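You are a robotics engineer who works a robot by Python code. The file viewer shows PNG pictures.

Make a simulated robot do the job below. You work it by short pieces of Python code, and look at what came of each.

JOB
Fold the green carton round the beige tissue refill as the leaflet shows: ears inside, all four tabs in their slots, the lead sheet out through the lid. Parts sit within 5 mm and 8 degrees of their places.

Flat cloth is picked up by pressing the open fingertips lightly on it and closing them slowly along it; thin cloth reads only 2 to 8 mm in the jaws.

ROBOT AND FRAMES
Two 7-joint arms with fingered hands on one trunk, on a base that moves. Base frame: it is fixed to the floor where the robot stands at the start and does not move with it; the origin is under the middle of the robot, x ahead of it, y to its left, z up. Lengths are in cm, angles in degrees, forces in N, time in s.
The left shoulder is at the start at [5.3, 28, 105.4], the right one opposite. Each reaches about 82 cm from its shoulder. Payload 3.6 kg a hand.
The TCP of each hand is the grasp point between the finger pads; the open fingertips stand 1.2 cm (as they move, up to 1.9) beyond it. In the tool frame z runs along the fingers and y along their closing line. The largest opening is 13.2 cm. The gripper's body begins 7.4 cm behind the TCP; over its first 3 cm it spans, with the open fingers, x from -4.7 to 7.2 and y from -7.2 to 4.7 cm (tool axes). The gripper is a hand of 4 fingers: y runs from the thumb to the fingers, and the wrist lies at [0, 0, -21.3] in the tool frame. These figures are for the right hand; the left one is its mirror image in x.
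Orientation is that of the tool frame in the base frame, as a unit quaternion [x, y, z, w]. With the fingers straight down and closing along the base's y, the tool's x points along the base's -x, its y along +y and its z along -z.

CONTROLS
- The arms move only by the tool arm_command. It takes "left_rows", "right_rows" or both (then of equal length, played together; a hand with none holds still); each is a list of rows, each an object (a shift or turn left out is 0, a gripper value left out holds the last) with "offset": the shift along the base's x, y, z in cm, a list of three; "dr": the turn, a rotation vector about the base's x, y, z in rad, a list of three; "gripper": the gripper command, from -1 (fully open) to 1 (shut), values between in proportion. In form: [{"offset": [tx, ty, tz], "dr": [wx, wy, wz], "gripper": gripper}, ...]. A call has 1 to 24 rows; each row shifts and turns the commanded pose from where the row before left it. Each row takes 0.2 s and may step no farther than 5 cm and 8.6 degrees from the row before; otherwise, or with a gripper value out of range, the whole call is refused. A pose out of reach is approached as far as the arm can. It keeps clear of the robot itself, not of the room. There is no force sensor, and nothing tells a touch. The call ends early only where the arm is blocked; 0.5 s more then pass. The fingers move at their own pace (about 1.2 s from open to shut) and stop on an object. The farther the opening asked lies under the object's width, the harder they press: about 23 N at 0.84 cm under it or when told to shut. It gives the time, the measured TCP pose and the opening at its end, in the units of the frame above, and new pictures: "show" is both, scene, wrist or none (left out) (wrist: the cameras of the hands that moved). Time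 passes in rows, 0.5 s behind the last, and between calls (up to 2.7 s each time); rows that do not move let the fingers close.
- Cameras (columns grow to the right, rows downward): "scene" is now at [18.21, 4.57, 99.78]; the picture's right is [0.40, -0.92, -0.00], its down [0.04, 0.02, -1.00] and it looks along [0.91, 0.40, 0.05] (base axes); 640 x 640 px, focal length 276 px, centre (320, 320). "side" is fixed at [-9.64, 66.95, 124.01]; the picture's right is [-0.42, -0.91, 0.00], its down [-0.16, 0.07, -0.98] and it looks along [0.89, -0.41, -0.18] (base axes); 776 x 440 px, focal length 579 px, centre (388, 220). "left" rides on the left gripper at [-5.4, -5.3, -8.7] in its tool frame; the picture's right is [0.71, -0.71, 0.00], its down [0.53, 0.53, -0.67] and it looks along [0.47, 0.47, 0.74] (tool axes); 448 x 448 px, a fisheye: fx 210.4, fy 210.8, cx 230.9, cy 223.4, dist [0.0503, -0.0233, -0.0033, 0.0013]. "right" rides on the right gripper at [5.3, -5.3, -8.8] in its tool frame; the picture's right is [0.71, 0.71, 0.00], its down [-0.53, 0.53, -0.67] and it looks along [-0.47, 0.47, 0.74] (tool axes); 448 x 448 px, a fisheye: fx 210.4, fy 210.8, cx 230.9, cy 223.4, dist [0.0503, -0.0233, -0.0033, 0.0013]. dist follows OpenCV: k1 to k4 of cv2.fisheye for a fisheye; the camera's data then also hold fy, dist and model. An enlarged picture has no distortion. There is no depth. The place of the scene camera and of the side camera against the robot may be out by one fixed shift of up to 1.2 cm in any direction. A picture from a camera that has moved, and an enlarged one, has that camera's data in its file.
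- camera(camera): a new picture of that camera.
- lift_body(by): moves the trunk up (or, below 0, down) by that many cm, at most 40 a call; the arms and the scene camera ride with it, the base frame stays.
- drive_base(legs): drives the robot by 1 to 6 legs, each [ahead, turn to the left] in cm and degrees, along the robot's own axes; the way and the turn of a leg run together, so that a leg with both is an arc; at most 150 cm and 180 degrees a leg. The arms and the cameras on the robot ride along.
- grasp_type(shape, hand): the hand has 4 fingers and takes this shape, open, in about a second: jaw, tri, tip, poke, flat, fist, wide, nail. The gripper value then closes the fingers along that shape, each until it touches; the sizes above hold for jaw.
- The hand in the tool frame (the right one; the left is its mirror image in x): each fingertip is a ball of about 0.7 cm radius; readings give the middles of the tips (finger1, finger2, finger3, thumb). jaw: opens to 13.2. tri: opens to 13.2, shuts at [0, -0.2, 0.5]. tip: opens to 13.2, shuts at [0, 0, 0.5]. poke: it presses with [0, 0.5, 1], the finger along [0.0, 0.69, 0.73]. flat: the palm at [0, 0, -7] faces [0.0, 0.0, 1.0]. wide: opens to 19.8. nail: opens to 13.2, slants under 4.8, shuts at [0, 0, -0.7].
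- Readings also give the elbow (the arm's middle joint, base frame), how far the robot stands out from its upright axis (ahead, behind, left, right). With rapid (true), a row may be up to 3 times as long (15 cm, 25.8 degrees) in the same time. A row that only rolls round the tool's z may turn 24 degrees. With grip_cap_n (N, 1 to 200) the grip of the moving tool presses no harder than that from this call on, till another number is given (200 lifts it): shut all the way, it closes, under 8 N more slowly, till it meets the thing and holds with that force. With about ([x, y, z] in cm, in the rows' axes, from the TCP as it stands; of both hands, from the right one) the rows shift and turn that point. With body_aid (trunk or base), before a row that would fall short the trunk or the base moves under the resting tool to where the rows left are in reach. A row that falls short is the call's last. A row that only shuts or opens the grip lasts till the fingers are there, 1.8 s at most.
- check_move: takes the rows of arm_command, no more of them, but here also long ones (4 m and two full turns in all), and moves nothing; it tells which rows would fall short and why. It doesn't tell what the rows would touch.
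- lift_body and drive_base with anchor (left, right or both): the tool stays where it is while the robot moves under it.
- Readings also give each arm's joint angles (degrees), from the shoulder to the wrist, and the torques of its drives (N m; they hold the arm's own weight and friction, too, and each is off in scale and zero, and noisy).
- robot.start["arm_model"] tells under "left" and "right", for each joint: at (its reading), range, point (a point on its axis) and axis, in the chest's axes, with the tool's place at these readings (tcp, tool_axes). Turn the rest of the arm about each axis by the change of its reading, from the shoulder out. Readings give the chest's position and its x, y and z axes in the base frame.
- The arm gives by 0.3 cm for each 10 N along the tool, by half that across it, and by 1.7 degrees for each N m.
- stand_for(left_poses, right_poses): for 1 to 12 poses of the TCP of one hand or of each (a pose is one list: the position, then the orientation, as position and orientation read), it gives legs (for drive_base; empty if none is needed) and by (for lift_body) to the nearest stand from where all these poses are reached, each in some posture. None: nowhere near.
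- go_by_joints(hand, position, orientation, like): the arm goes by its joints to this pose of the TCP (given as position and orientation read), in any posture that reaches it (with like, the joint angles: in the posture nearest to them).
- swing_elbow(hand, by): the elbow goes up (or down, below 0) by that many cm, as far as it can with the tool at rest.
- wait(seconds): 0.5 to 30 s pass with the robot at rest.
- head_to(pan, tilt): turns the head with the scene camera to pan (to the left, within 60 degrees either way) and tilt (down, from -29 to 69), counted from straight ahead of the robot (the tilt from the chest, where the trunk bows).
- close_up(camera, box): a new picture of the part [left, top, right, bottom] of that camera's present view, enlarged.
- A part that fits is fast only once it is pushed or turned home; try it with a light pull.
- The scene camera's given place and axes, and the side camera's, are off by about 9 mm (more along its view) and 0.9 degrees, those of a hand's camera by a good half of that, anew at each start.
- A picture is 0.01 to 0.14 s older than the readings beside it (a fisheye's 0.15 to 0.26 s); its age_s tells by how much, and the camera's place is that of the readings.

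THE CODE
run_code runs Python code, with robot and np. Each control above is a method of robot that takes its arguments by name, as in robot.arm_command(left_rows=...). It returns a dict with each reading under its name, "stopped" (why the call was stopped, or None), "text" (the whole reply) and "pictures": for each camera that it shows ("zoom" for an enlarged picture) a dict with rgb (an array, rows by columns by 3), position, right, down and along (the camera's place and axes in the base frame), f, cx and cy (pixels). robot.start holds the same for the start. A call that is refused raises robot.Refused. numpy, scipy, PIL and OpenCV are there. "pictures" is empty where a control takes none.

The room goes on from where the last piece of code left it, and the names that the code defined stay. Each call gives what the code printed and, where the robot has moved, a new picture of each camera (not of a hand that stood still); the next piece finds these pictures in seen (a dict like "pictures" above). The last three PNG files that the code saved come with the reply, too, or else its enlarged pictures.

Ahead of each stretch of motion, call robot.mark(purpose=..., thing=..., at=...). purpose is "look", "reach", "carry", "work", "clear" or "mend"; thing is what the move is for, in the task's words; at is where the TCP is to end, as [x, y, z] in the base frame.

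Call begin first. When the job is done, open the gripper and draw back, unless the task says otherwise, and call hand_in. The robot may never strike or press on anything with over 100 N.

Request:
begin()

```text
The code runs in /workdir/runs/start0.
time_s: 0.0
left_position: [28.0, 39.32, 106.78]
left_orientation: [0.0, 1.0, 0.0, 0.0]
left_grip_width: 13.16
left_shape: jaw
left_fingertips: [[-7.36, 0.04, 0.52], [-0.05, 7.3, 0.46], [7.24, 0.0, 0.52], [-0.04, -7.34, 0.51]]
left_joint angles: [51.9, 102.5, -4.9, 122.2, -53.1, 114.5, -39.3]
left_joint torques: [5.2, 6.66, 3.12, -2.02, 0.0, -0.02, 0.06]
left_elbow: [9.98, 57.41, 114.73]
right_position: [34.99, 5.48, 111.68]
right_orientation: [0.0, 1.0, 0.0, 0.0]
right_grip_width: 13.24
right_shape: jaw
right_fingertips: [[7.14, 0.0, 0.46], [0.0, 7.19, 0.47], [-7.18, 0.04, 0.47], [0.04, -7.27, 0.46]]
right_joint angles: [117.9, 16.7, -49.6, 75.3, 107.7, -115.2, 2.7]
right_joint torques: [9.91, 6.93, 6.24, -0.77, 0.01, -0.17, 0.07]
right_elbow: [33.17, -20.01, 120.19]
trunk travel left (down, up): [-32.5, 35.1]
robot x, y, heading: [-0.17, -0.15, 0.1]
stands out: [43.0, 25.9, 64.6, 34.7]
chest position: [1.7, 0.05, 104.78]
chest axes: [[0.9969, 0.0, -0.0786], [0.0, 1.0, -0.0001], [0.0786, 0.0001, 0.9969]]
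head pan, tilt: [23.7, -2.8]
at 0 s; pictures: scene, right, left, side
```

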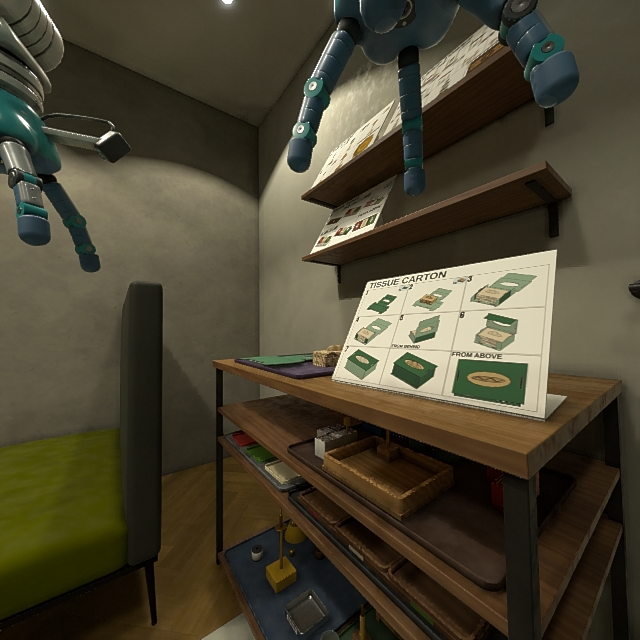

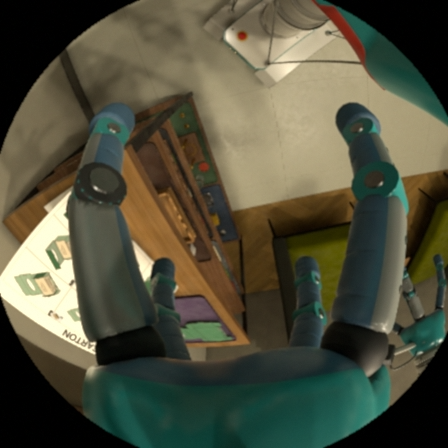

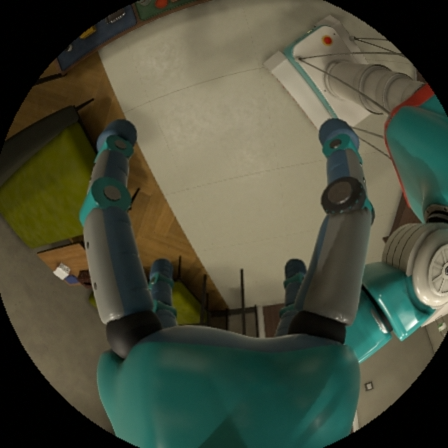

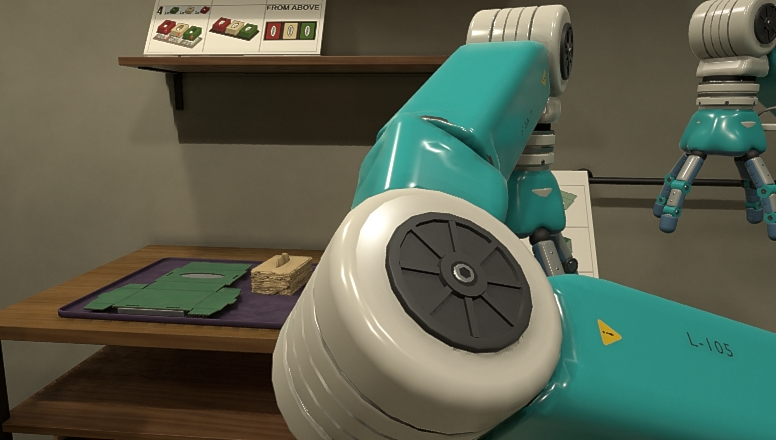

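```python
from PIL import Image
import cv2, json
print(robot.start.keys())
print(json.dumps(robot.start['arm_model']))
def save(p,name):
    Image.fromarray(p['rgb']).save(name)
r=robot.close_up(camera='scene',box=[325,240,565,430]); save(r['pictures']['zoom'],'a.png'); print(r['text']); print(r['pictures']['zoom']['rgb'].shape)
r=robot.close_up(camera='side',box=[50,220,330,350]); save(r['pictures']['zoom'],'b.png'); print(r['pictures']['zoom']['rgb'].shape)
```

```text
dict_keys(['stopped', 'text', 'time_s', 'left_position', 'left_orientation', 'left_grip_width', 'left_shape', 'left_fingertips', 'left_joint angles', 'left_joint torques', 'left_elbow', 'right_position', 'right_orientation', 'right_grip_width', 'right_shape', 'right_fingertips', 'right_joint angles', 'right_joint torques', 'right_elbow', 'trunk travel left (down, up)', 'robot x, y, heading', 'stands out', 'chest position', 'chest axes', 'head pan, tilt', 'pictures', 'arm_model'])
{"left": {"at": [51.93, 102.53, -4.89, 122.18, -53.12, 114.53, -39.32], "range": [[-66.0, 170.0], [-23.0, 147.0], [-147.0, 147.0], [2.0, 144.0], [-164.0, 164.0], [-115.0, 115.0], [-172.0, 172.0]], "point": [[1.91, 21.45, 0.15], [3.49, 28.03, 0.88], [4.09, 37.08, 3.19], [7.47, 57.55, 10.62], [13.68, 53.1, 16.54], [24.3, 39.32, 25.53], [24.73, 39.32, 20.05]], "axis": [[0.0002, -0.9553, -0.2956], [0.616, -0.2327, 0.7526], [-0.0638, -0.967, -0.2468], [0.7298, 0.1234, -0.6725], [-0.5421, 0.7038, -0.4591], [0.7712, 0.6337, 0.0608], [-0.0786, -0.0001, 0.9969]], "slides": [false, false, false, false, false, false, false], "tcp": [25.97, 39.32, 4.31], "tool_axes": [[-0.9969, -0.0001, -0.0786], [-0.0001, 1.0, 0.0001], [0.0786, 0.0001, -0.9969]]}, "right": {"at": [117.93, 16.68, -49.61, 75.31, 107.73, -115.21, 2.68], "range": [[-66.0, 170.0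], [-23.0, 147.0], [-147.0, 147.0], [2.0, 144.0], [-164.0, 164.0], [-115.0, 115.0], [-172.0, 172.0]], "point": [[1.91, -21.47, 0.14], [3.68, -27.4, 2.96], [11.95, -26.02, 7.13], [30.34, -20.2, 17.79], [32.36, -12.12, 22.69], [30.88, 5.58, 30.94], [31.31, 5.58, 25.46]], "axis": [[-0.0002, -0.9554, 0.2955], [0.469, -0.261, -0.8438], [0.8832, 0.1469, 0.4454], [-0.3522, -0.4195, 0.8367], [-0.0756, 0.9038, 0.4213], [0.9958, 0.0467, 0.0786], [0.0786, 0.0, -0.9969]], "slides": [false, false, false, false, false, false, false], "tcp": [32.55, 5.58, 9.72], "tool_axes": [[-0.9969, 0.0, -0.0786], [0.0, 1.0, 0.0], [0.0786, 0.0, -0.9969]]}}
2.67 times; it has an f, cx and cy of its own
(640, 640, 3)
(440, 776, 3)
at 0 s; pictures: a.png, b.png
```

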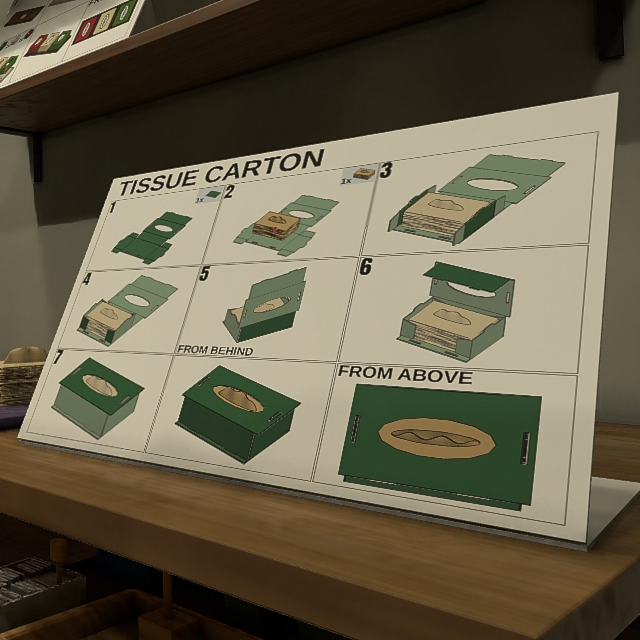

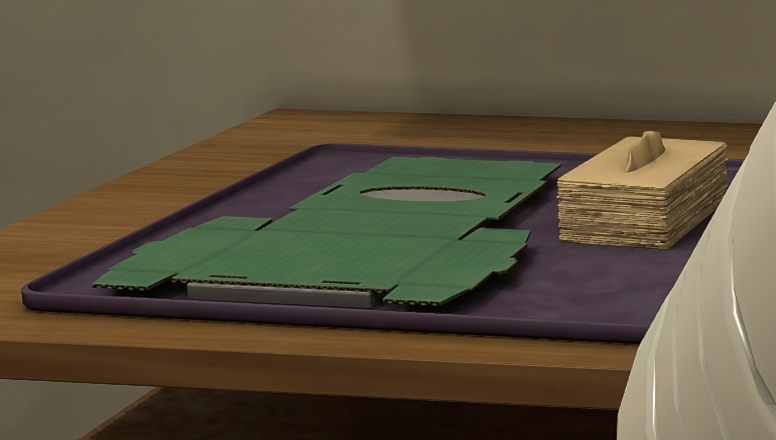

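```python
r=robot.close_up(camera='scene',box=[355,262,475,322]); save(r['pictures']['zoom'],'a.png'); print(r['text'])
r=robot.close_up(camera='scene',box=[345,295,455,360]); save(r['pictures']['zoom'],'b.png'); print(r['text'])
r=robot.close_up(camera='scene',box=[450,255,555,360]); save(r['pictures']['zoom'],'c.png'); print(r['text'])
```

```text
5.33 times; it has an f, cx and cy of its own
5.82 times; it has an f, cx and cy of its own
6.10 times; it has an f, cx and cy of its own
at 0 s; pictures: a.png, b.png, c.png
```

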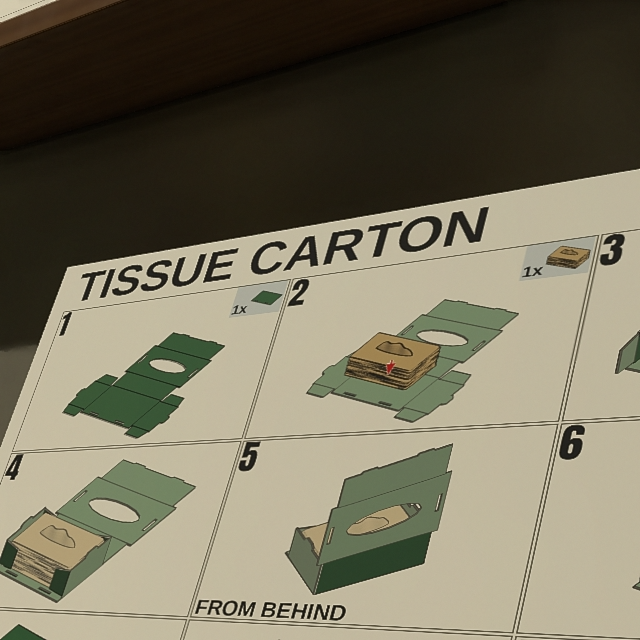

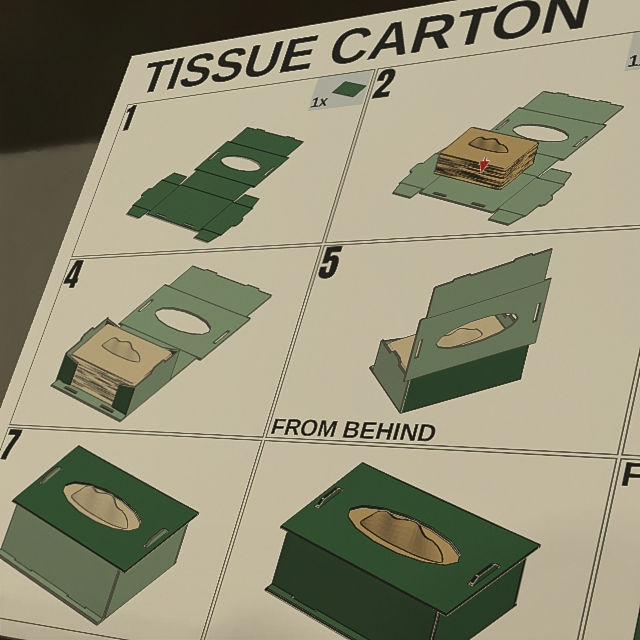

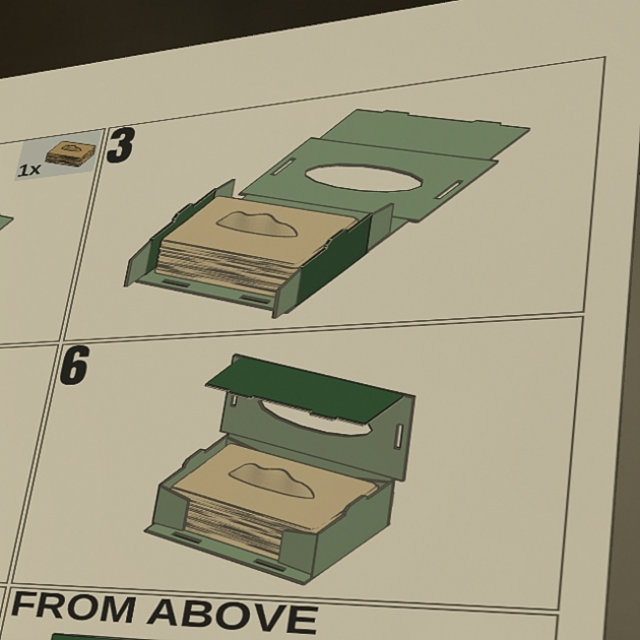

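```python
r=robot.close_up(camera='scene',box=[330,330,445,400]); save(r['pictures']['zoom'],'a.png'); print(r['text'])
r=robot.close_up(camera='scene',box=[440,330,545,420]); save(r['pictures']['zoom'],'b.png'); print(r['text'])
r=robot.close_up(camera='scene',box=[225,310,345,410]); save(r['pictures']['zoom'],'c.png'); print(r['text'])
for k,p in robot.start['pictures'].items():
    print(k,{a:b for a,b in p.items() if a!='rgb'})
```

```text
5.57 times; it has an f, cx and cy of its own
6.10 times; it has an f, cx and cy of its own
5.33 times; it has an f, cx and cy of its own
scene {'position': array([18.21,  4.57, 99.78]), 'right': array([ 4.026e-01, -9.154e-01, -2.000e-04]), 'down': array([ 0.0436,  0.0194, -0.9989]), 'along': array([0.9144, 0.4021, 0.0477]), 'f': 276.1, 'cx': 320.0, 'cy': 320.0, 'age_s': 0.03}
right {'position': array([ 29.8 ,   0.3 , 120.57]), 'right': array([-7.075e-01,  7.067e-01, -1.000e-04]), 'down': array([0.5263, 0.5271, 0.6672]), 'along': array([ 0.4715,  0.472 , -0.7449]), 'f': 210.4, 'cx': 230.9, 'cy': 223.4, 'fy': 210.8, 'dist': array([ 0.0503, -0.0233, -0.0033,  0.0013]), 'model': 'fisheye', 'age_s': 0.211}
left {'position': array([ 33.49,  34.18, 115.56]), 'right': array([-7.077e-01, -7.065e-01,  1.000e-04]), 'down': array([-0.5255,  0.5265,  0.6683]), 'along': array([-0.4722,  0.4729, -0.7439]), 'f': 210.4, 'cx': 230.9, 'cy': 223.4, 'fy': 210.8, 'dist': array([ 0.0503, -0.0233, -0.0033,  0.0013]), 'model': 'fisheye', 'age_s': 0.245}
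side {'position': array([ -9.64,  66.95, 124.01]), 'right': array([-0.4194, -0.9078,  0.    ]), 'down': array([-0.1594,  0.0737, -0.9845]), 'along': array([ 0.8937, -0.4129, -0.1756]), 'f': 579.3, 'cx': 388.0, 'cy': 220.0, 'age_s': 0.045}
at 0 s; pictures: a.png, b.png, c.png
```

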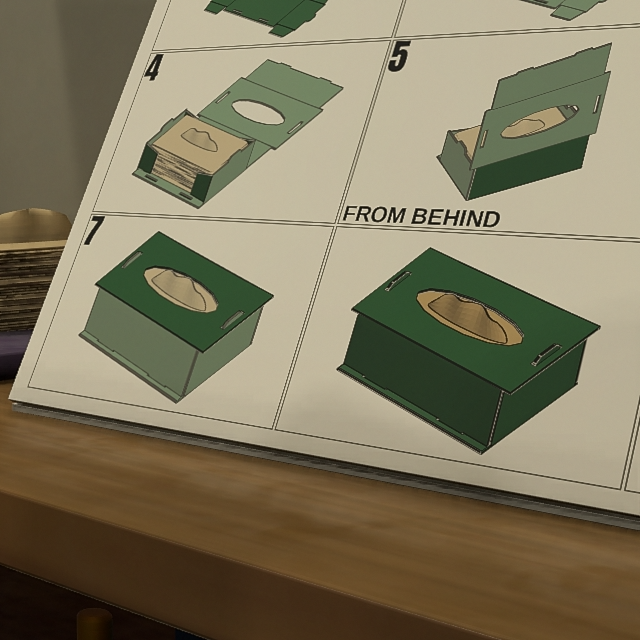

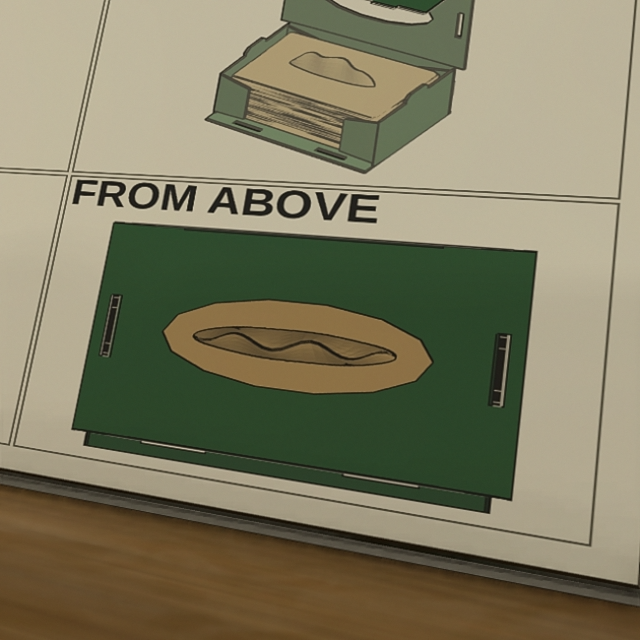

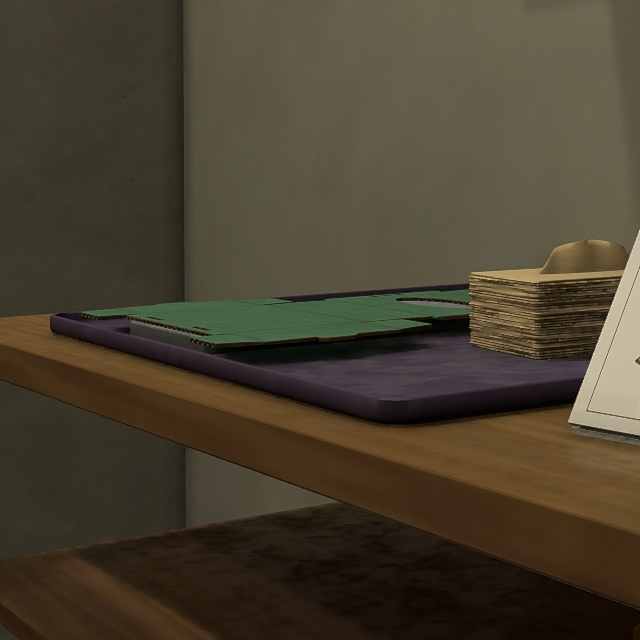

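```python
from scipy.spatial.transform import Rotation as Rot
from scipy.optimize import least_squares
np.set_printoptions(precision=2,suppress=True,linewidth=160)
P={}
def zoom(cam,box,name):
    r=robot.close_up(camera=cam,box=[int(b) for b in box]); p=r['pictures']['zoom']; P[name]=p; save(p,name+'.png'); return p
def ray(p,u,v):
    if p.get('model')=='fisheye':
        x=(u-p['cx'])/p['f']; y=(v-p['cy'])/p['fy']; rd=np.hypot(x,y); th=rd; k=p['dist']
        for i in range(30):
            th=rd/(1+k[0]*th**2+k[1]*th**4+k[2]*th**6+k[3]*th**8)
        s=np.sin(th)/max(rd,1e-9)
        d=p['right']*x*s+p['down']*y*s+p['along']*np.cos(th)
    else:
        d=p['right']*(u-p['cx'])/p['f']+p['down']*(v-p['cy'])/p.get('fy',p['f'])+p['along']
    return np.array(p['position']),d/np.linalg.norm(d)
def proj(p,X):
    d=np.atleast_2d(np.array(X,float))-p['position']; x=d@p['right']; y=d@p['down']; z=d@p['along']
    if p.get('model')=='fisheye':
        r=np.hypot(x,y); th=np.arctan2(r,z); k=p['dist']; rd=th*(1+k[0]*th**2+k[1]*th**4+k[2]*th**6+k[3]*th**8)
        o=np.c_[p['cx']+p['f']*rd*x/r,p['cy']+p['fy']*rd*y/r]
    else: o=np.c_[p['cx']+p['f']*x/z,p['cy']+p.get('fy',p['f'])*y/z]
    return o if np.ndim(X)>1 else o[0]
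def onz(p,u,v,z):
    o,d=ray(p,u,v); return o+d*(z-o[2])/d[2]
def tri(*obs):
    A=np.zeros((3,3)); b=np.zeros(3); rs=[ray(*o) for o in obs]
    for o,d in rs:
        M=np.eye(3)-np.outer(d,d); A+=M; b+=M@o
    X=np.linalg.solve(A,b); return X,[round(float(np.linalg.norm(np.cross(X-o,d))),2) for o,d in rs]
zoom('side',[75,245,265,335],'s1')
zoom('right',[150,270,260,370],'r1')
zoom('scene',[225,325,345,400],'c1')
for k in P: print(k,{a:b for a,b in P[k].items() if a!='rgb'})
```

```text
s1 {'position': array([ -9.64,  66.95, 124.01]), 'right': array([-0.42, -0.91,  0.  ]), 'down': array([-0.16,  0.07, -0.98]), 'along': array([ 0.89, -0.41, -0.18]), 'f': 2365.8, 'cx': 1278.4, 'cy': -65.9, 'age_s': 0.045}
r1 {'position': array([ 29.8 ,   0.3 , 120.57]), 'right': array([-0.71,  0.71, -0.  ]), 'down': array([0.53, 0.53, 0.67]), 'along': array([ 0.47,  0.47, -0.74]), 'f': 700.3, 'cx': 333.5, 'cy': -157.1, 'age_s': 0.211}
c1 {'position': array([18.21,  4.57, 99.78]), 'right': array([ 0.4 , -0.92, -0.  ]), 'down': array([ 0.04,  0.02, -1.  ]), 'along': array([0.91, 0.4 , 0.05]), 'f': 1472.8, 'cx': 506.7, 'cy': 93.3, 'age_s': 0.03}
at 0 s; pictures: s1.png, r1.png, c1.png
```

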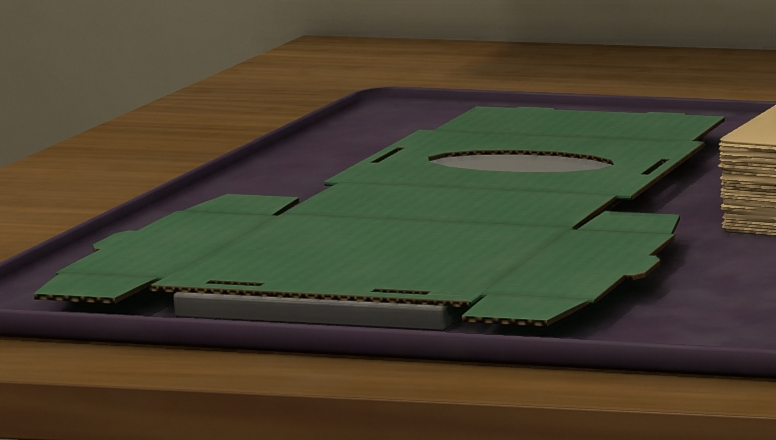

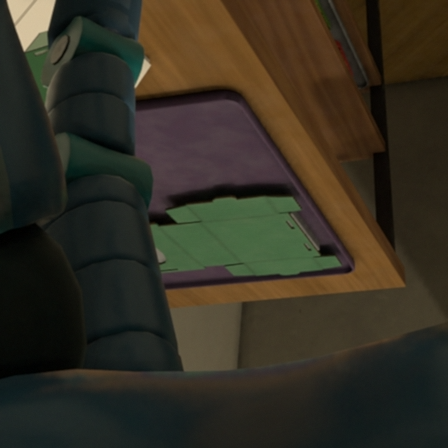

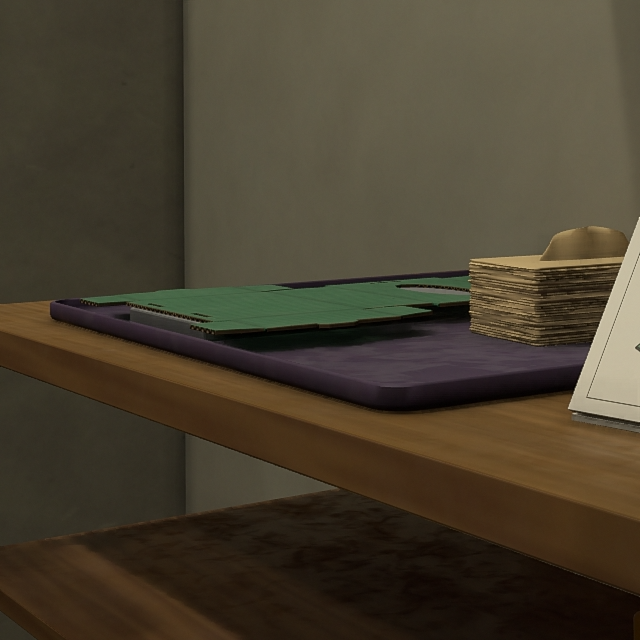

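```python
S=robot.start['pictures']
print(tri((P['s1'],35,295),(P['c1'],80,298),(P['r1'],343,266)))
print(tri((P['s1'],548,321),(P['c1'],213,331),(P['r1'],291,197)))
print(tri((P['s1'],35,295),(P['c1'],80,298)))
print(tri((P['s1'],548,321),(P['c1'],213,331)))
print('refill top front-left',tri((P['s1'],720,140),(P['c1'],469,259)))
print('tab', tri((P['s1'],645,272),(P['c1'],318,324)))
for z in [88,89,90]:
  print(z)
  for n,uv in dict(earFL=(35,295),earFR=(548,321),bFL=(152,286),bFR=(470,301),farL=(477,107),farR=(724,116),earBL=(228,194),earBR=(679,213),lidL0=(325,183),lidR0=(631,197),lidR1=(703,141),lidL1=(418,130)).items():
    print(n,onz(P['s1'],*uv,z))
for uv in [(213,360),(528,452),(622,381)]:
  print([onz(S['scene'],*uv,z) for z in (85,86,87)])
print(onz(P['r1'],405,286,86))
```

```text
(array([102.1 ,  74.5 ,  89.93]), [0.68, 0.34, 1.01])
(array([90.39, 54.67, 89.73]), [0.51, 0.43, 0.88])
(array([102.48,  74.75,  90.36]), [0.13, 0.13])
(array([90.29, 54.89, 90.16]), [0.11, 0.11])
refill top front-left (array([103.58,  44.73,  93.75]), [0.04, 0.04])
tab (array([94.21, 50.16, 90.44]), [0.17, 0.17])
88
earFL [110.82  75.29  88.  ]
earFR [97.03 54.05 88.  ]
bFL [109.97  70.34  88.  ]
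bFR [101.4   56.94  88.  ]
farL [139.33  52.4   88.  ]
farR [130.75  39.08  88.  ]
earBL [125.18  66.73  88.  ]
earBR [111.5   45.44  88.  ]
lidL0 [125.27  61.88  88.  ]
lidR0 [115.54  47.2   88.  ]
lidR1 [125.45  41.4   88.  ]
lidL1 [135.04  56.22  88.  ]
89
earFL [107.47  75.06  89.  ]
earFR [94.07 54.41 89.  ]
bFL [106.65  70.24  89.  ]
bFR [98.32 57.22 89.  ]
farL [135.2   52.81  89.  ]
farR [126.85  39.85  89.  ]
earBL [121.44  66.73  89.  ]
earBR [108.14  46.04  89.  ]
lidL0 [121.53  62.02  89.  ]
lidR0 [112.07  47.75  89.  ]
lidR1 [121.7   42.11  89.  ]
lidL1 [131.02  56.51  89.  ]
90
earFL [104.13  74.83  90.  ]
earFR [91.11 54.77 90.  ]
bFL [103.33  70.15  90.  ]
bFR [95.23 57.49 90.  ]
farL [131.06  53.21  90.  ]
farR [122.95  40.63  90.  ]
earBL [117.7   66.74  90.  ]
earBR [104.77  46.64  90.  ]
lidL0 [117.78  62.16  90.  ]
lidR0 [108.59  48.3   90.  ]
lidR1 [117.95  42.82  90.  ]
lidL1 [127.    56.81  90.  ]
[array([134.8 , 120.39,  85.  ]), array([126.91, 112.56,  86.  ]), array([119.02, 104.72,  87.  ])]
[array([60.78, -4.99, 85.  ]), array([57.9 , -4.35, 86.  ]), array([55.02, -3.7 , 87.  ])]
[array([134.63, -46.19,  85.  ]), array([126.76, -42.76,  86.  ]), array([118.88, -39.32,  87.  ])]
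[108.23  94.31  86.  ]
at 0 s; pictures: none, as the robot has not moved
```

```python
print('sofa leg',onz(S['scene'],155,624,0))
print('table leg',onz(S['scene'],219,562,0))
print('right cam: sofa',[onz(S['right'],*uv,z) for uv,z in [((272,226),0),((276,238),40),((275,290),80),((420,190),0),((405,215),40)]])
print('left cam: sofa',[onz(S['left'],*uv,z) for uv,z in [((92,100),0),((75,108),40),((137,190),0),((125,220),40),((35,252),40)]])
print('floor edge',[onz(S['left'],*uv,0) for uv in [(100,55),(140,160),(222,295)]],[onz(S['right'],*uv,0) for uv in [(235,210),(440,175)]])
print('base',[onz(S['left'],*uv,z) for uv,z in [((265,62),10),((315,125),10),((330,15),10),((265,62),0),((265,62),20)]])
print('base',[onz(S['right'],*uv,z) for uv,z in [((205,27),10),((268,84),10),((335,45),10)]])
im=Image.fromarray(S['right']['rgb']).resize((1120,1120),Image.LANCZOS); im.save('a.png')
im=Image.fromarray(S['left']['rgb']).resize((1120,1120),Image.LANCZOS); im.save('b.png')
```

```text
sofa leg [86.67 96.62  0.  ]
table leg [115.29  95.46   0.  ]
right cam: sofa [array([ 85.18, 101.48,   0.  ]), array([70.73, 76.8 , 40.  ]), array([67.68, 62.14, 80.  ]), array([-38.57, 165.88,   0.  ]), array([ -1.03, 123.15,  40.  ])]
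left cam: sofa [array([84.07, 96.68,  0.  ]), array([72.21, 82.43, 40.  ]), array([ 27.39, 131.37,  -0.  ]), array([ 25.65, 118.96,  40.  ]), array([ 75.71, 216.06,  40.  ])]
floor edge [array([94.58, 71.71,  0.  ]), array([ 37.4 , 110.13,   0.  ]), array([-108.61,  190.58,    0.  ])] [array([94.76, 69.55,  0.  ]), array([-65.67, 167.01,   0.  ])]
base [array([24.4 , 21.58, 10.  ]), array([-16.1 ,  22.43,  10.  ]), array([ 24.2 , -20.07,  10.  ]), array([23.54, 20.38,  0.  ]), array([25.26, 22.77, 20.  ])]
base [array([ 23.69, -22.47,  10.  ]), array([22.89, 18.88, 10.  ]), array([-18.27,  23.85,  10.  ])]
at 0 s; pictures: a.png, b.png
```

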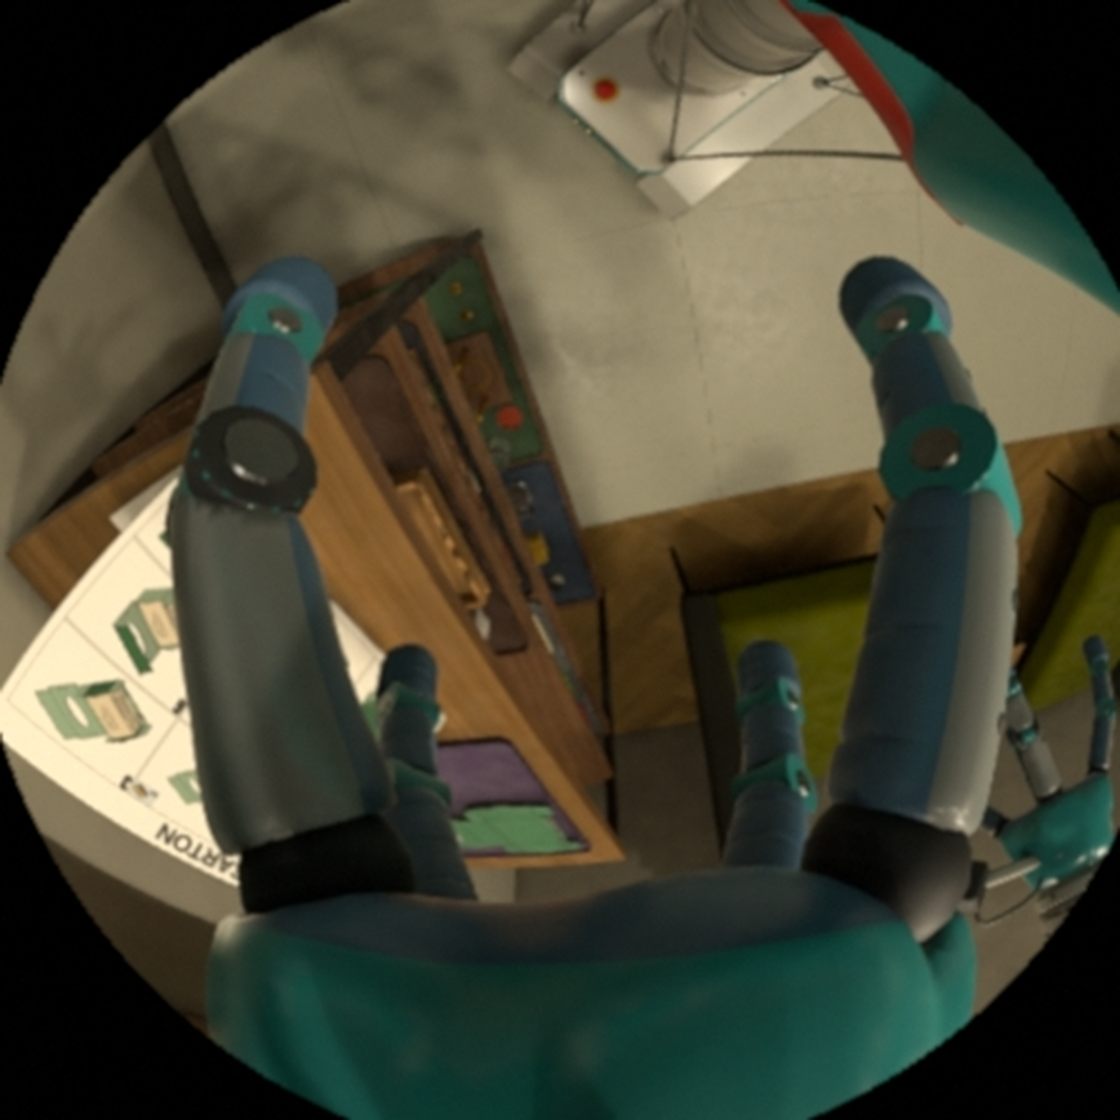

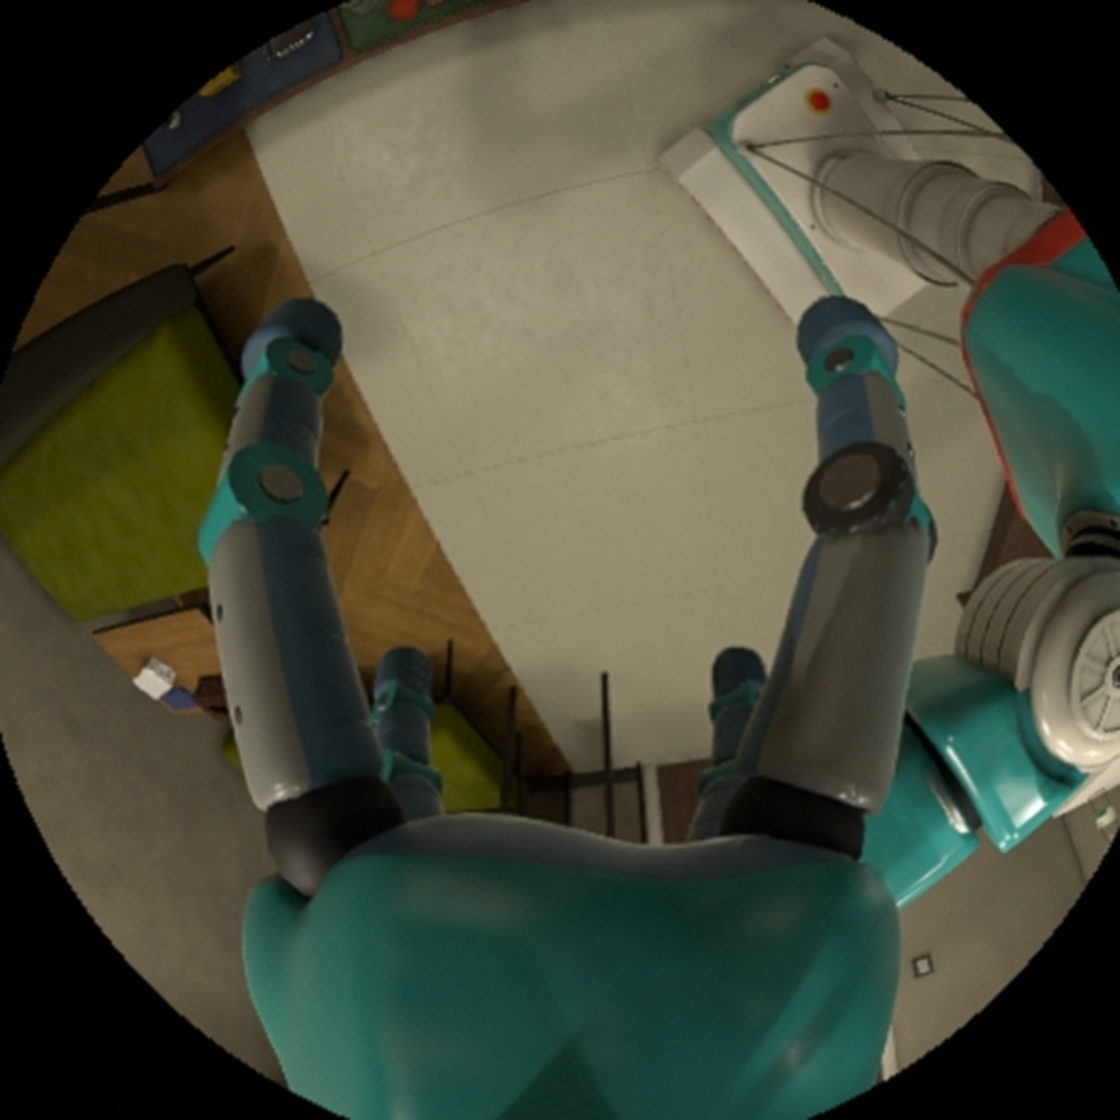

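```python
a=np.radians(-30); U=np.array([np.cos(a),np.sin(a),0]); V=np.array([-np.sin(a),np.cos(a),0]); Z=np.array([0,0,1.])
RT=np.c_[U,V,Z]
def T(X): return np.array(X)@RT
def onplane(p,u,v,n,c):
    o,d=ray(p,u,v); return o+d*(c-o@n)/(d@n)
X,e=tri((S['scene'],302,257),(S['side'],118,58)); print('shelf left front',T(X),e)
X,e=tri((S['scene'],557,250),(S['side'],587,170)); print('leaflet top right',T(X),e)
print('shelf right',T(onz(S['scene'],547,162,T(tri((S['scene'],302,257),(S['side'],118,58))[0])[2])))
print('leaflet bottom',T(onz(S['scene'],332,381,88)),T(onz(S['scene'],545,421,88)))
print('table corners',T(onz(S['scene'],213,360,88)),T(onz(S['scene'],528,452,88)),T(onz(S['scene'],622,381,88)),T(onz(S['side'],148,245,88)),T(onz(S['side'],0,322,88)),T(onz(S['side'],270,338,88)))
print('bench leg',T(onz(S['scene'],155,624,0)),T(onz(S['left'],93,100,0)),T(onz(S['left'],139,189,0)),T(onz(S['right'],269,219,0)),T(onz(S['right'],350,202,0)))
for vv in (122,125,128):
    print(vv,[T(onplane(S['scene'],*uv,V,vv)) for uv in [(132,283),(162,285),(160,558),(127,566),(0,620),(125,530)]])
print(tri((S['scene'],160,558),(S['left'],74,106)), T(tri((S['scene'],160,558),(S['left'],74,106))[0]))
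print(T(tri((S['scene'],127,566),(S['left'],79,121))[0]))
print('carton',[T(onz(P['s1'],*uv,90.2)) for uv in [(35,295),(548,321),(477,107),(724,116)]])
zoom('scene',[100,260,260,420],'a')
```

```text
shelf left front [ 84.57 124.64 136.7 ] [0.09, 0.09]
leaflet top right [ 70.96  25.79 113.7 ] [0.44, 0.44]
shelf right [ 87.29  30.77 136.7 ]
leaflet bottom [56.53 66.74 88.  ] [60.11 25.57 88.  ]
table corners [ 47.8  139.47  88.  ] [46.68 23.43 88.  ] [114.08  24.42  88.  ] [112.61 135.91  88.  ] [ 49.91 130.92  88.  ] [46.86 80.82 88.  ]
bench leg [ 26.75 127.01   0.  ] [ 24.13 125.12   0.  ] [-41.71 125.6    0.  ] [ 24.33 122.64   0.  ] [-41.27 121.84   0.  ]
122 [array([ 16.93, 122.  , 116.23]), array([ 25.52, 122.  , 116.46]), array([ 27.11, 122.  ,  24.79]), array([ 18.02, 122.  ,  26.58]), array([ -8.78, 122.  ,  26.05]), array([ 17.2 , 122.  ,  37.86])]
125 [array([ 17.02, 125.  , 116.69]), array([ 25.85, 125.  , 116.92]), array([ 27.48, 125.  ,  22.73]), array([ 18.15, 125.  ,  24.56]), array([ -9.39, 125.  ,  24.02]), array([ 17.3 , 125.  ,  36.16])]
128 [array([ 17.12, 128.  , 117.14]), array([ 26.18, 128.  , 117.38]), array([ 27.86, 128.  ,  20.66]), array([ 18.27, 128.  ,  22.55]), array([-10.  , 128.  ,  21.99]), array([ 17.4 , 128.  ,  34.45])]
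(array([80.42, 88.86, 28.08]), [1.28, 1.28]) [ 25.22 117.16  28.08]
[ 16.94 116.82  30.04]
carton [array([ 52.21, 116.49,  90.2 ]), array([50.97, 92.75, 90.2 ]), array([ 86.14, 111.27,  90.2 ]), array([85.42, 96.41, 90.2 ])]
at 0 s; pictures: a.png
```

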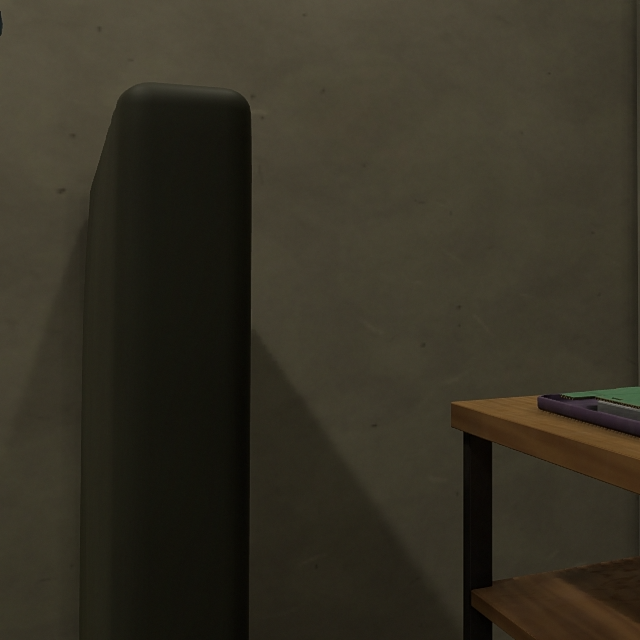

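```python
def B(X): return RT@np.array(X,float)
def show(r):
    for k in ['stopped','time_s','robot x, y, heading','chest position','chest axes','stands out','trunk travel left (down, up)','head pan, tilt']: 
        if k in r: print(k,r[k])
    for h in ('left','right'):
        print(h,'T',T(r[h+'_position']),'q',r[h+'_orientation'],'w',r[h+'_grip_width'],'elbow',T(r[h+'_elbow']),'j',r[h+'_joint angles'])
def sim_legs(x,y,h,legs):
    for d,t in legs:
        n=50
        for i in range(n):
            h+=t/n/2; x+=d/n*np.cos(np.radians(h)); y+=d/n*np.sin(np.radians(h)); h+=t/n/2
        print(round(x,1),round(y,1),round(h,1))
legs=[[12,72],[66,0],[19,-72]]
sim_legs(0,0,30,legs+[[21,-28]])
robot.mark(purpose='reach',thing='tissue refill',at=list(B([73.5,85,92])))
r=robot.lift_body(by=30); show(r)
```

```text
4.6 10.3 102.0
-9.2 74.8 102.0
-1.9 91.1 30.0
18.1 96.8 2.0
stopped None
time_s 4.1
robot x, y, heading [-0.17, -0.15, 0.1]
chest position [0.06, 0.02, 134.65]
chest axes [[1.0, 0.0, -0.0015], [0.0, 1.0, -0.0002], [0.0015, 0.0002, 1.0]]
stands out [43.0, 25.9, 64.4, 34.7]
trunk travel left (down, up) [-62.5, 5.1]
head pan, tilt [23.7, -2.8]
left T [  4.53  48.15 136.65] q [0.0, 1.0, 0.0, -0.001] w 13.16 elbow [-20.09  54.57 144.41] j [59.7, 98.4, -17.8, 120.5, -55.9, 115.4, -39.3]
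right T [ 27.38  22.3  141.52] q [0.0, 1.0, 0.0, -0.001] w 13.24 elbow [ 37.43  -1.67 149.83] j [113.7, 15.2, -49.9, 71.8, 106.2, -115.4, -1.1]
at 4 s; pictures: scene, right, left, side
```

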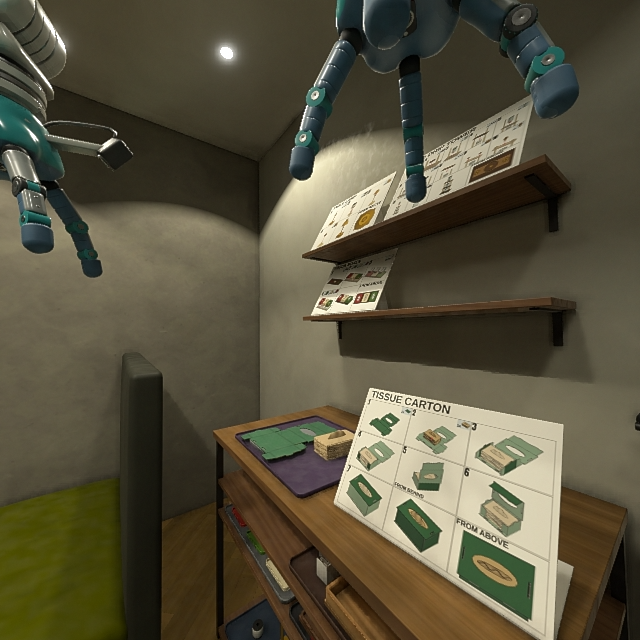

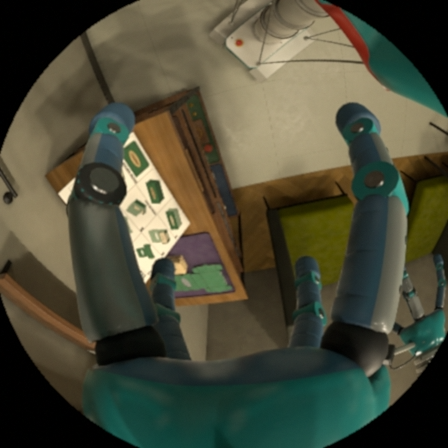

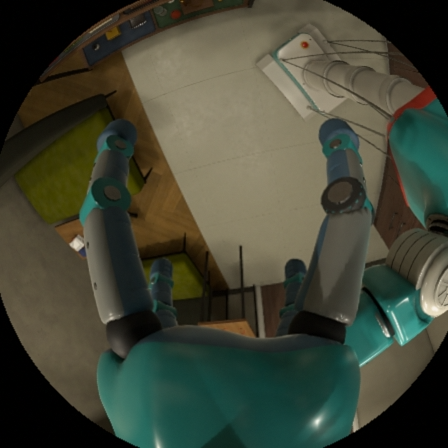

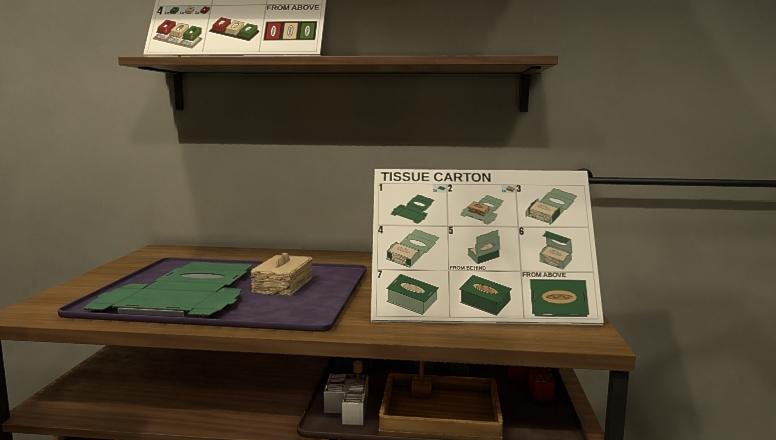

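```python
S1=dict(seen)
zoom('side',[375,180,505,270],'L1')
zoom('side',[470,180,600,270],'L2')
zoom('side',[440,262,600,325],'L3')
```

```text
at 4 s; pictures: L1.png, L2.png, L3.png
```

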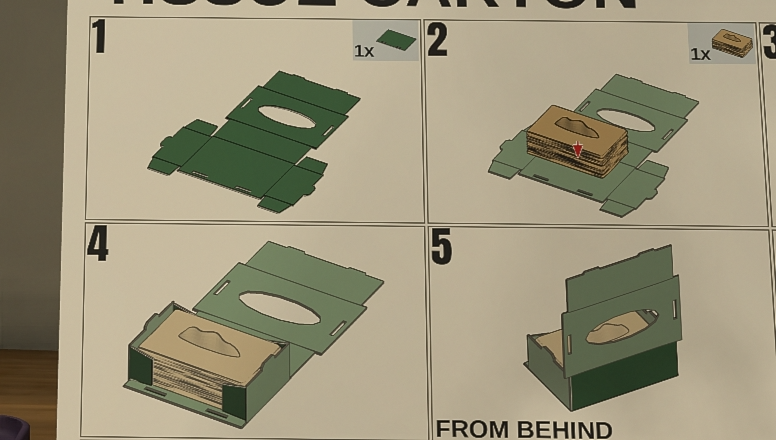

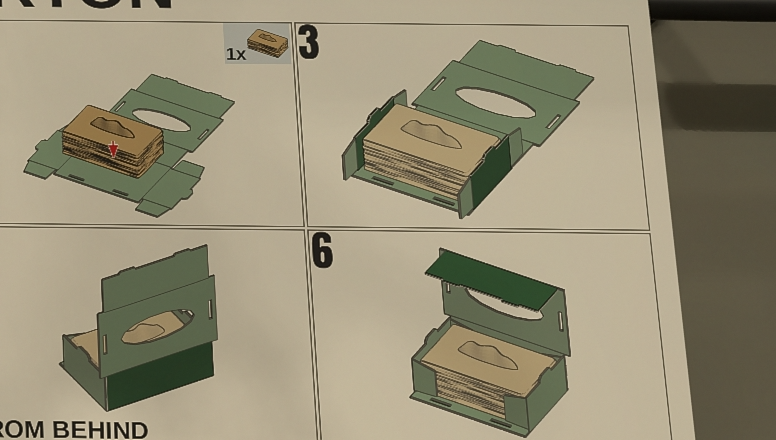

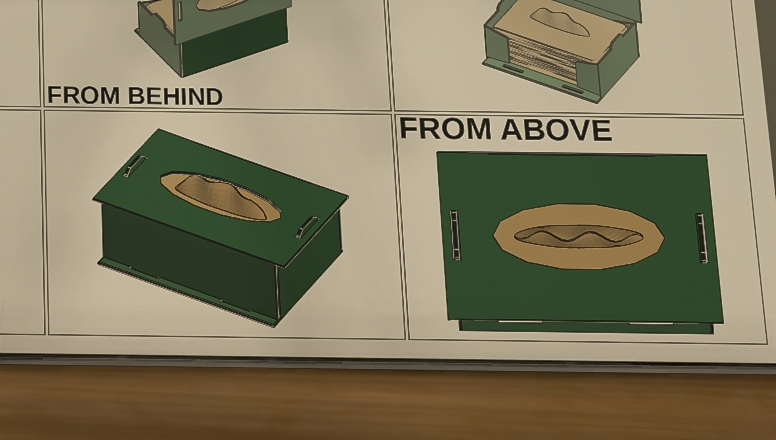

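```python
zoom('scene',[232,395,358,495],'c2')
zoom('side',[205,240,335,313],'s2')
zoom('side',[80,270,210,343],'s3')
```

```text
at 4 s; pictures: c2.png, s2.png, s3.png
```

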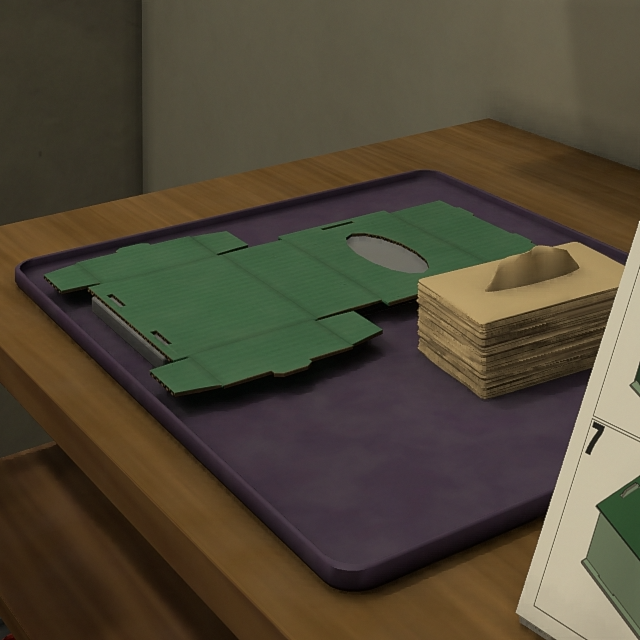

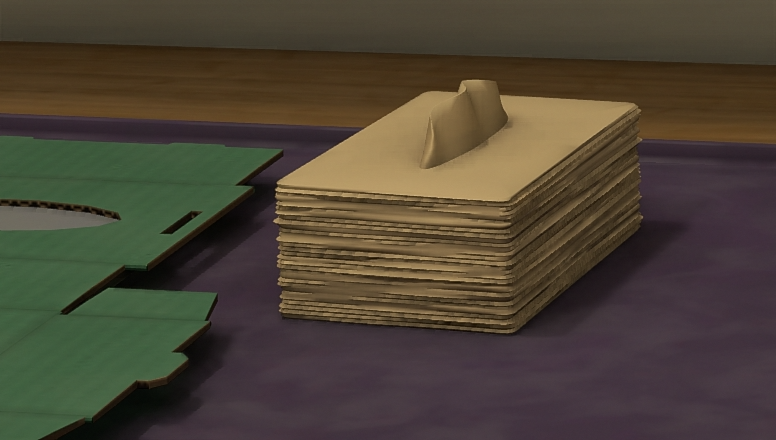

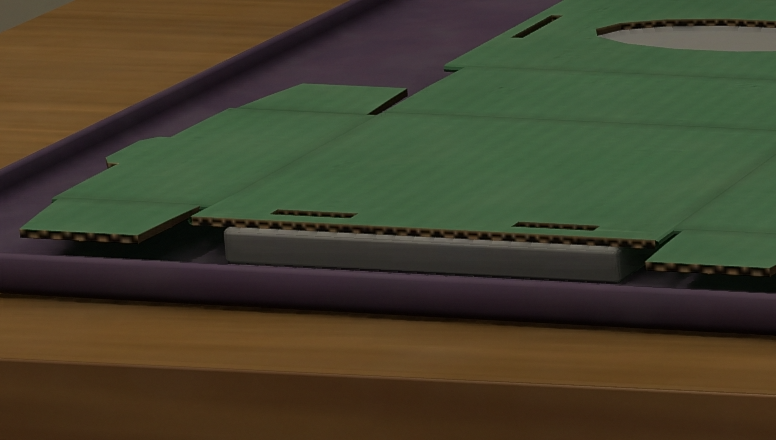

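```python
r=robot.drive_base(legs=[[12,72],[62,0],[19,-72]]); show(r)
x,y,h=r['robot x, y, heading']; print(T([x,y,0]),h+30)
```

```text
stopped stopped in leg 3: the robot was blocked; the commanded pose is now the measured one
time_s 15.9
robot x, y, heading [41.0, 77.71, 2.4]
chest position [41.28, 77.7, 134.83]
chest axes [[0.999, 0.0448, -0.0024], [-0.0448, 0.999, 0.0002], [0.0025, -0.0001, 1.0]]
stands out [43.1, 25.7, 64.3, 34.8]
trunk travel left (down, up) [-62.5, 5.1]
head pan, tilt [23.7, -2.8]
left T [ -0.73 136.08 136.79] q [-0.023, 1.0, -0.001, -0.002] w 13.16 elbow [-25.95 141.61 144.42] j [60.4, 98.4, -18.8, 120.6, -55.9, 115.0, -39.2]
right T [ 23.4  111.37 141.48] q [-0.022, 1.0, 0.0, -0.002] w 13.24 elbow [ 34.04  87.96 149.98] j [113.3, 15.3, -49.9, 72.3, 106.1, -115.3, -0.9]
[-3.35 87.8   0.  ] 32.4
at 16 s; pictures: scene, right, left, side
```

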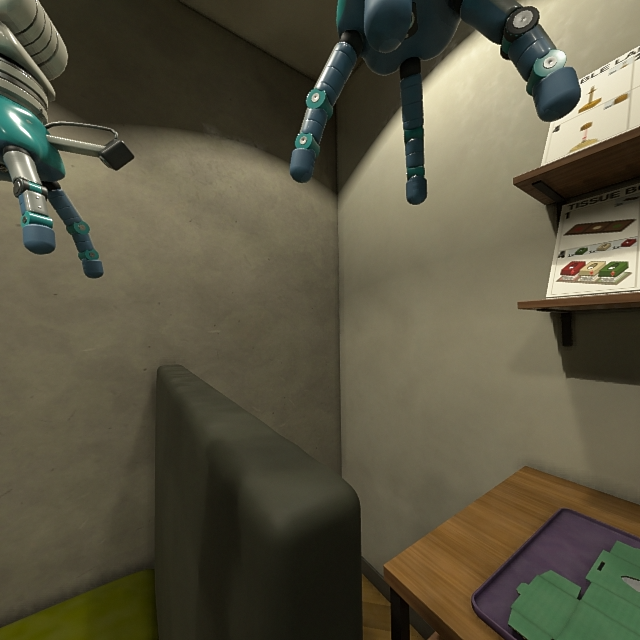

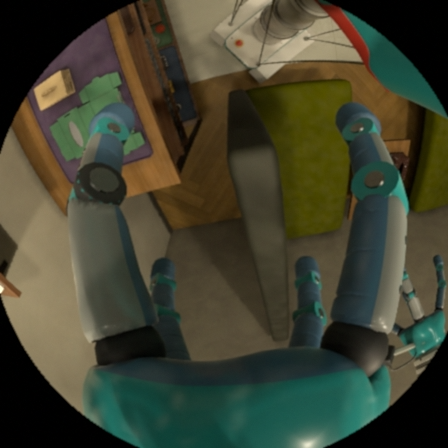

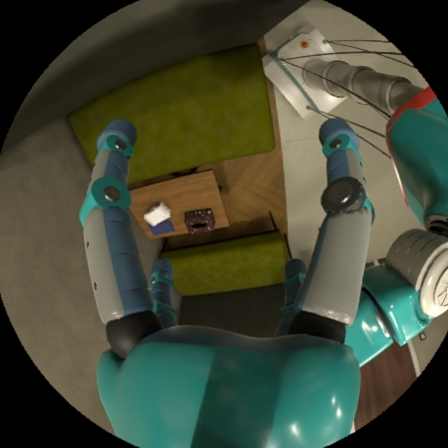

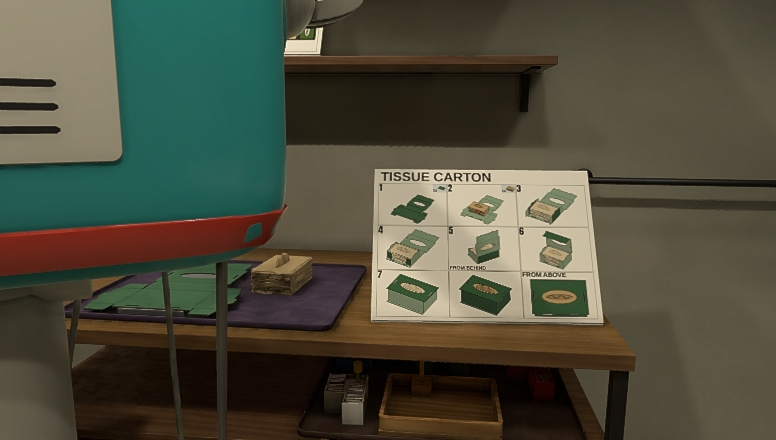

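```python
print(r['text'])
S2=dict(seen)
zoom('left',[230,10,350,130],'a')
zoom('right',[200,10,320,130],'b')
zoom('right',[90,0,230,140],'c')
```

```text
time_s: 15.9
left_position: [67.41, 118.21, 136.79]
left_orientation: [-0.023, 1.0, -0.001, -0.002]
left_grip_width: 13.16
left_shape: jaw
left_fingertips: [[-7.36, 0.04, 0.52], [-0.05, 7.3, 0.46], [7.24, 0.0, 0.52], [-0.04, -7.34, 0.51]]
left_joint angles: [60.4, 98.4, -18.8, 120.6, -55.9, 115.0, -39.2]
left_joint torques: [6.63, 5.79, 3.55, -1.93, 0.07, 0.06, 0.11]
left_elbow: [48.33, 135.61, 144.42]
right_position: [75.95, 84.75, 141.48]
right_orientation: [-0.022, 1.0, 0.0, -0.002]
right_grip_width: 13.24
right_shape: jaw
right_fingertips: [[7.14, 0.0, 0.46], [0.0, 7.19, 0.47], [-7.18, 0.04, 0.47], [0.04, -7.27, 0.46]]
right_joint angles: [113.3, 15.3, -49.9, 72.3, 106.1, -115.3, -0.9]
right_joint torques: [10.67, 7.21, 6.69, -0.67, 0.16, -0.22, 0.11]
right_elbow: [73.46, 59.16, 149.98]
trunk travel left (down, up): [-62.5, 5.1]
robot x, y, heading: [41.0, 77.71, 2.4]
stands out: [43.1, 25.7, 64.3, 34.8]
chest position: [41.28, 77.7, 134.83]
chest axes: [[0.999, 0.0448, -0.0024], [-0.0448, 0.999, 0.0002], [0.0025, -0.0001, 1.0]]
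head pan, tilt: [23.7, -2.8]
stopped in leg 3: the robot was blocked; the commanded pose is now the measured one
at 16 s; pictures: a.png, b.png, c.png
```

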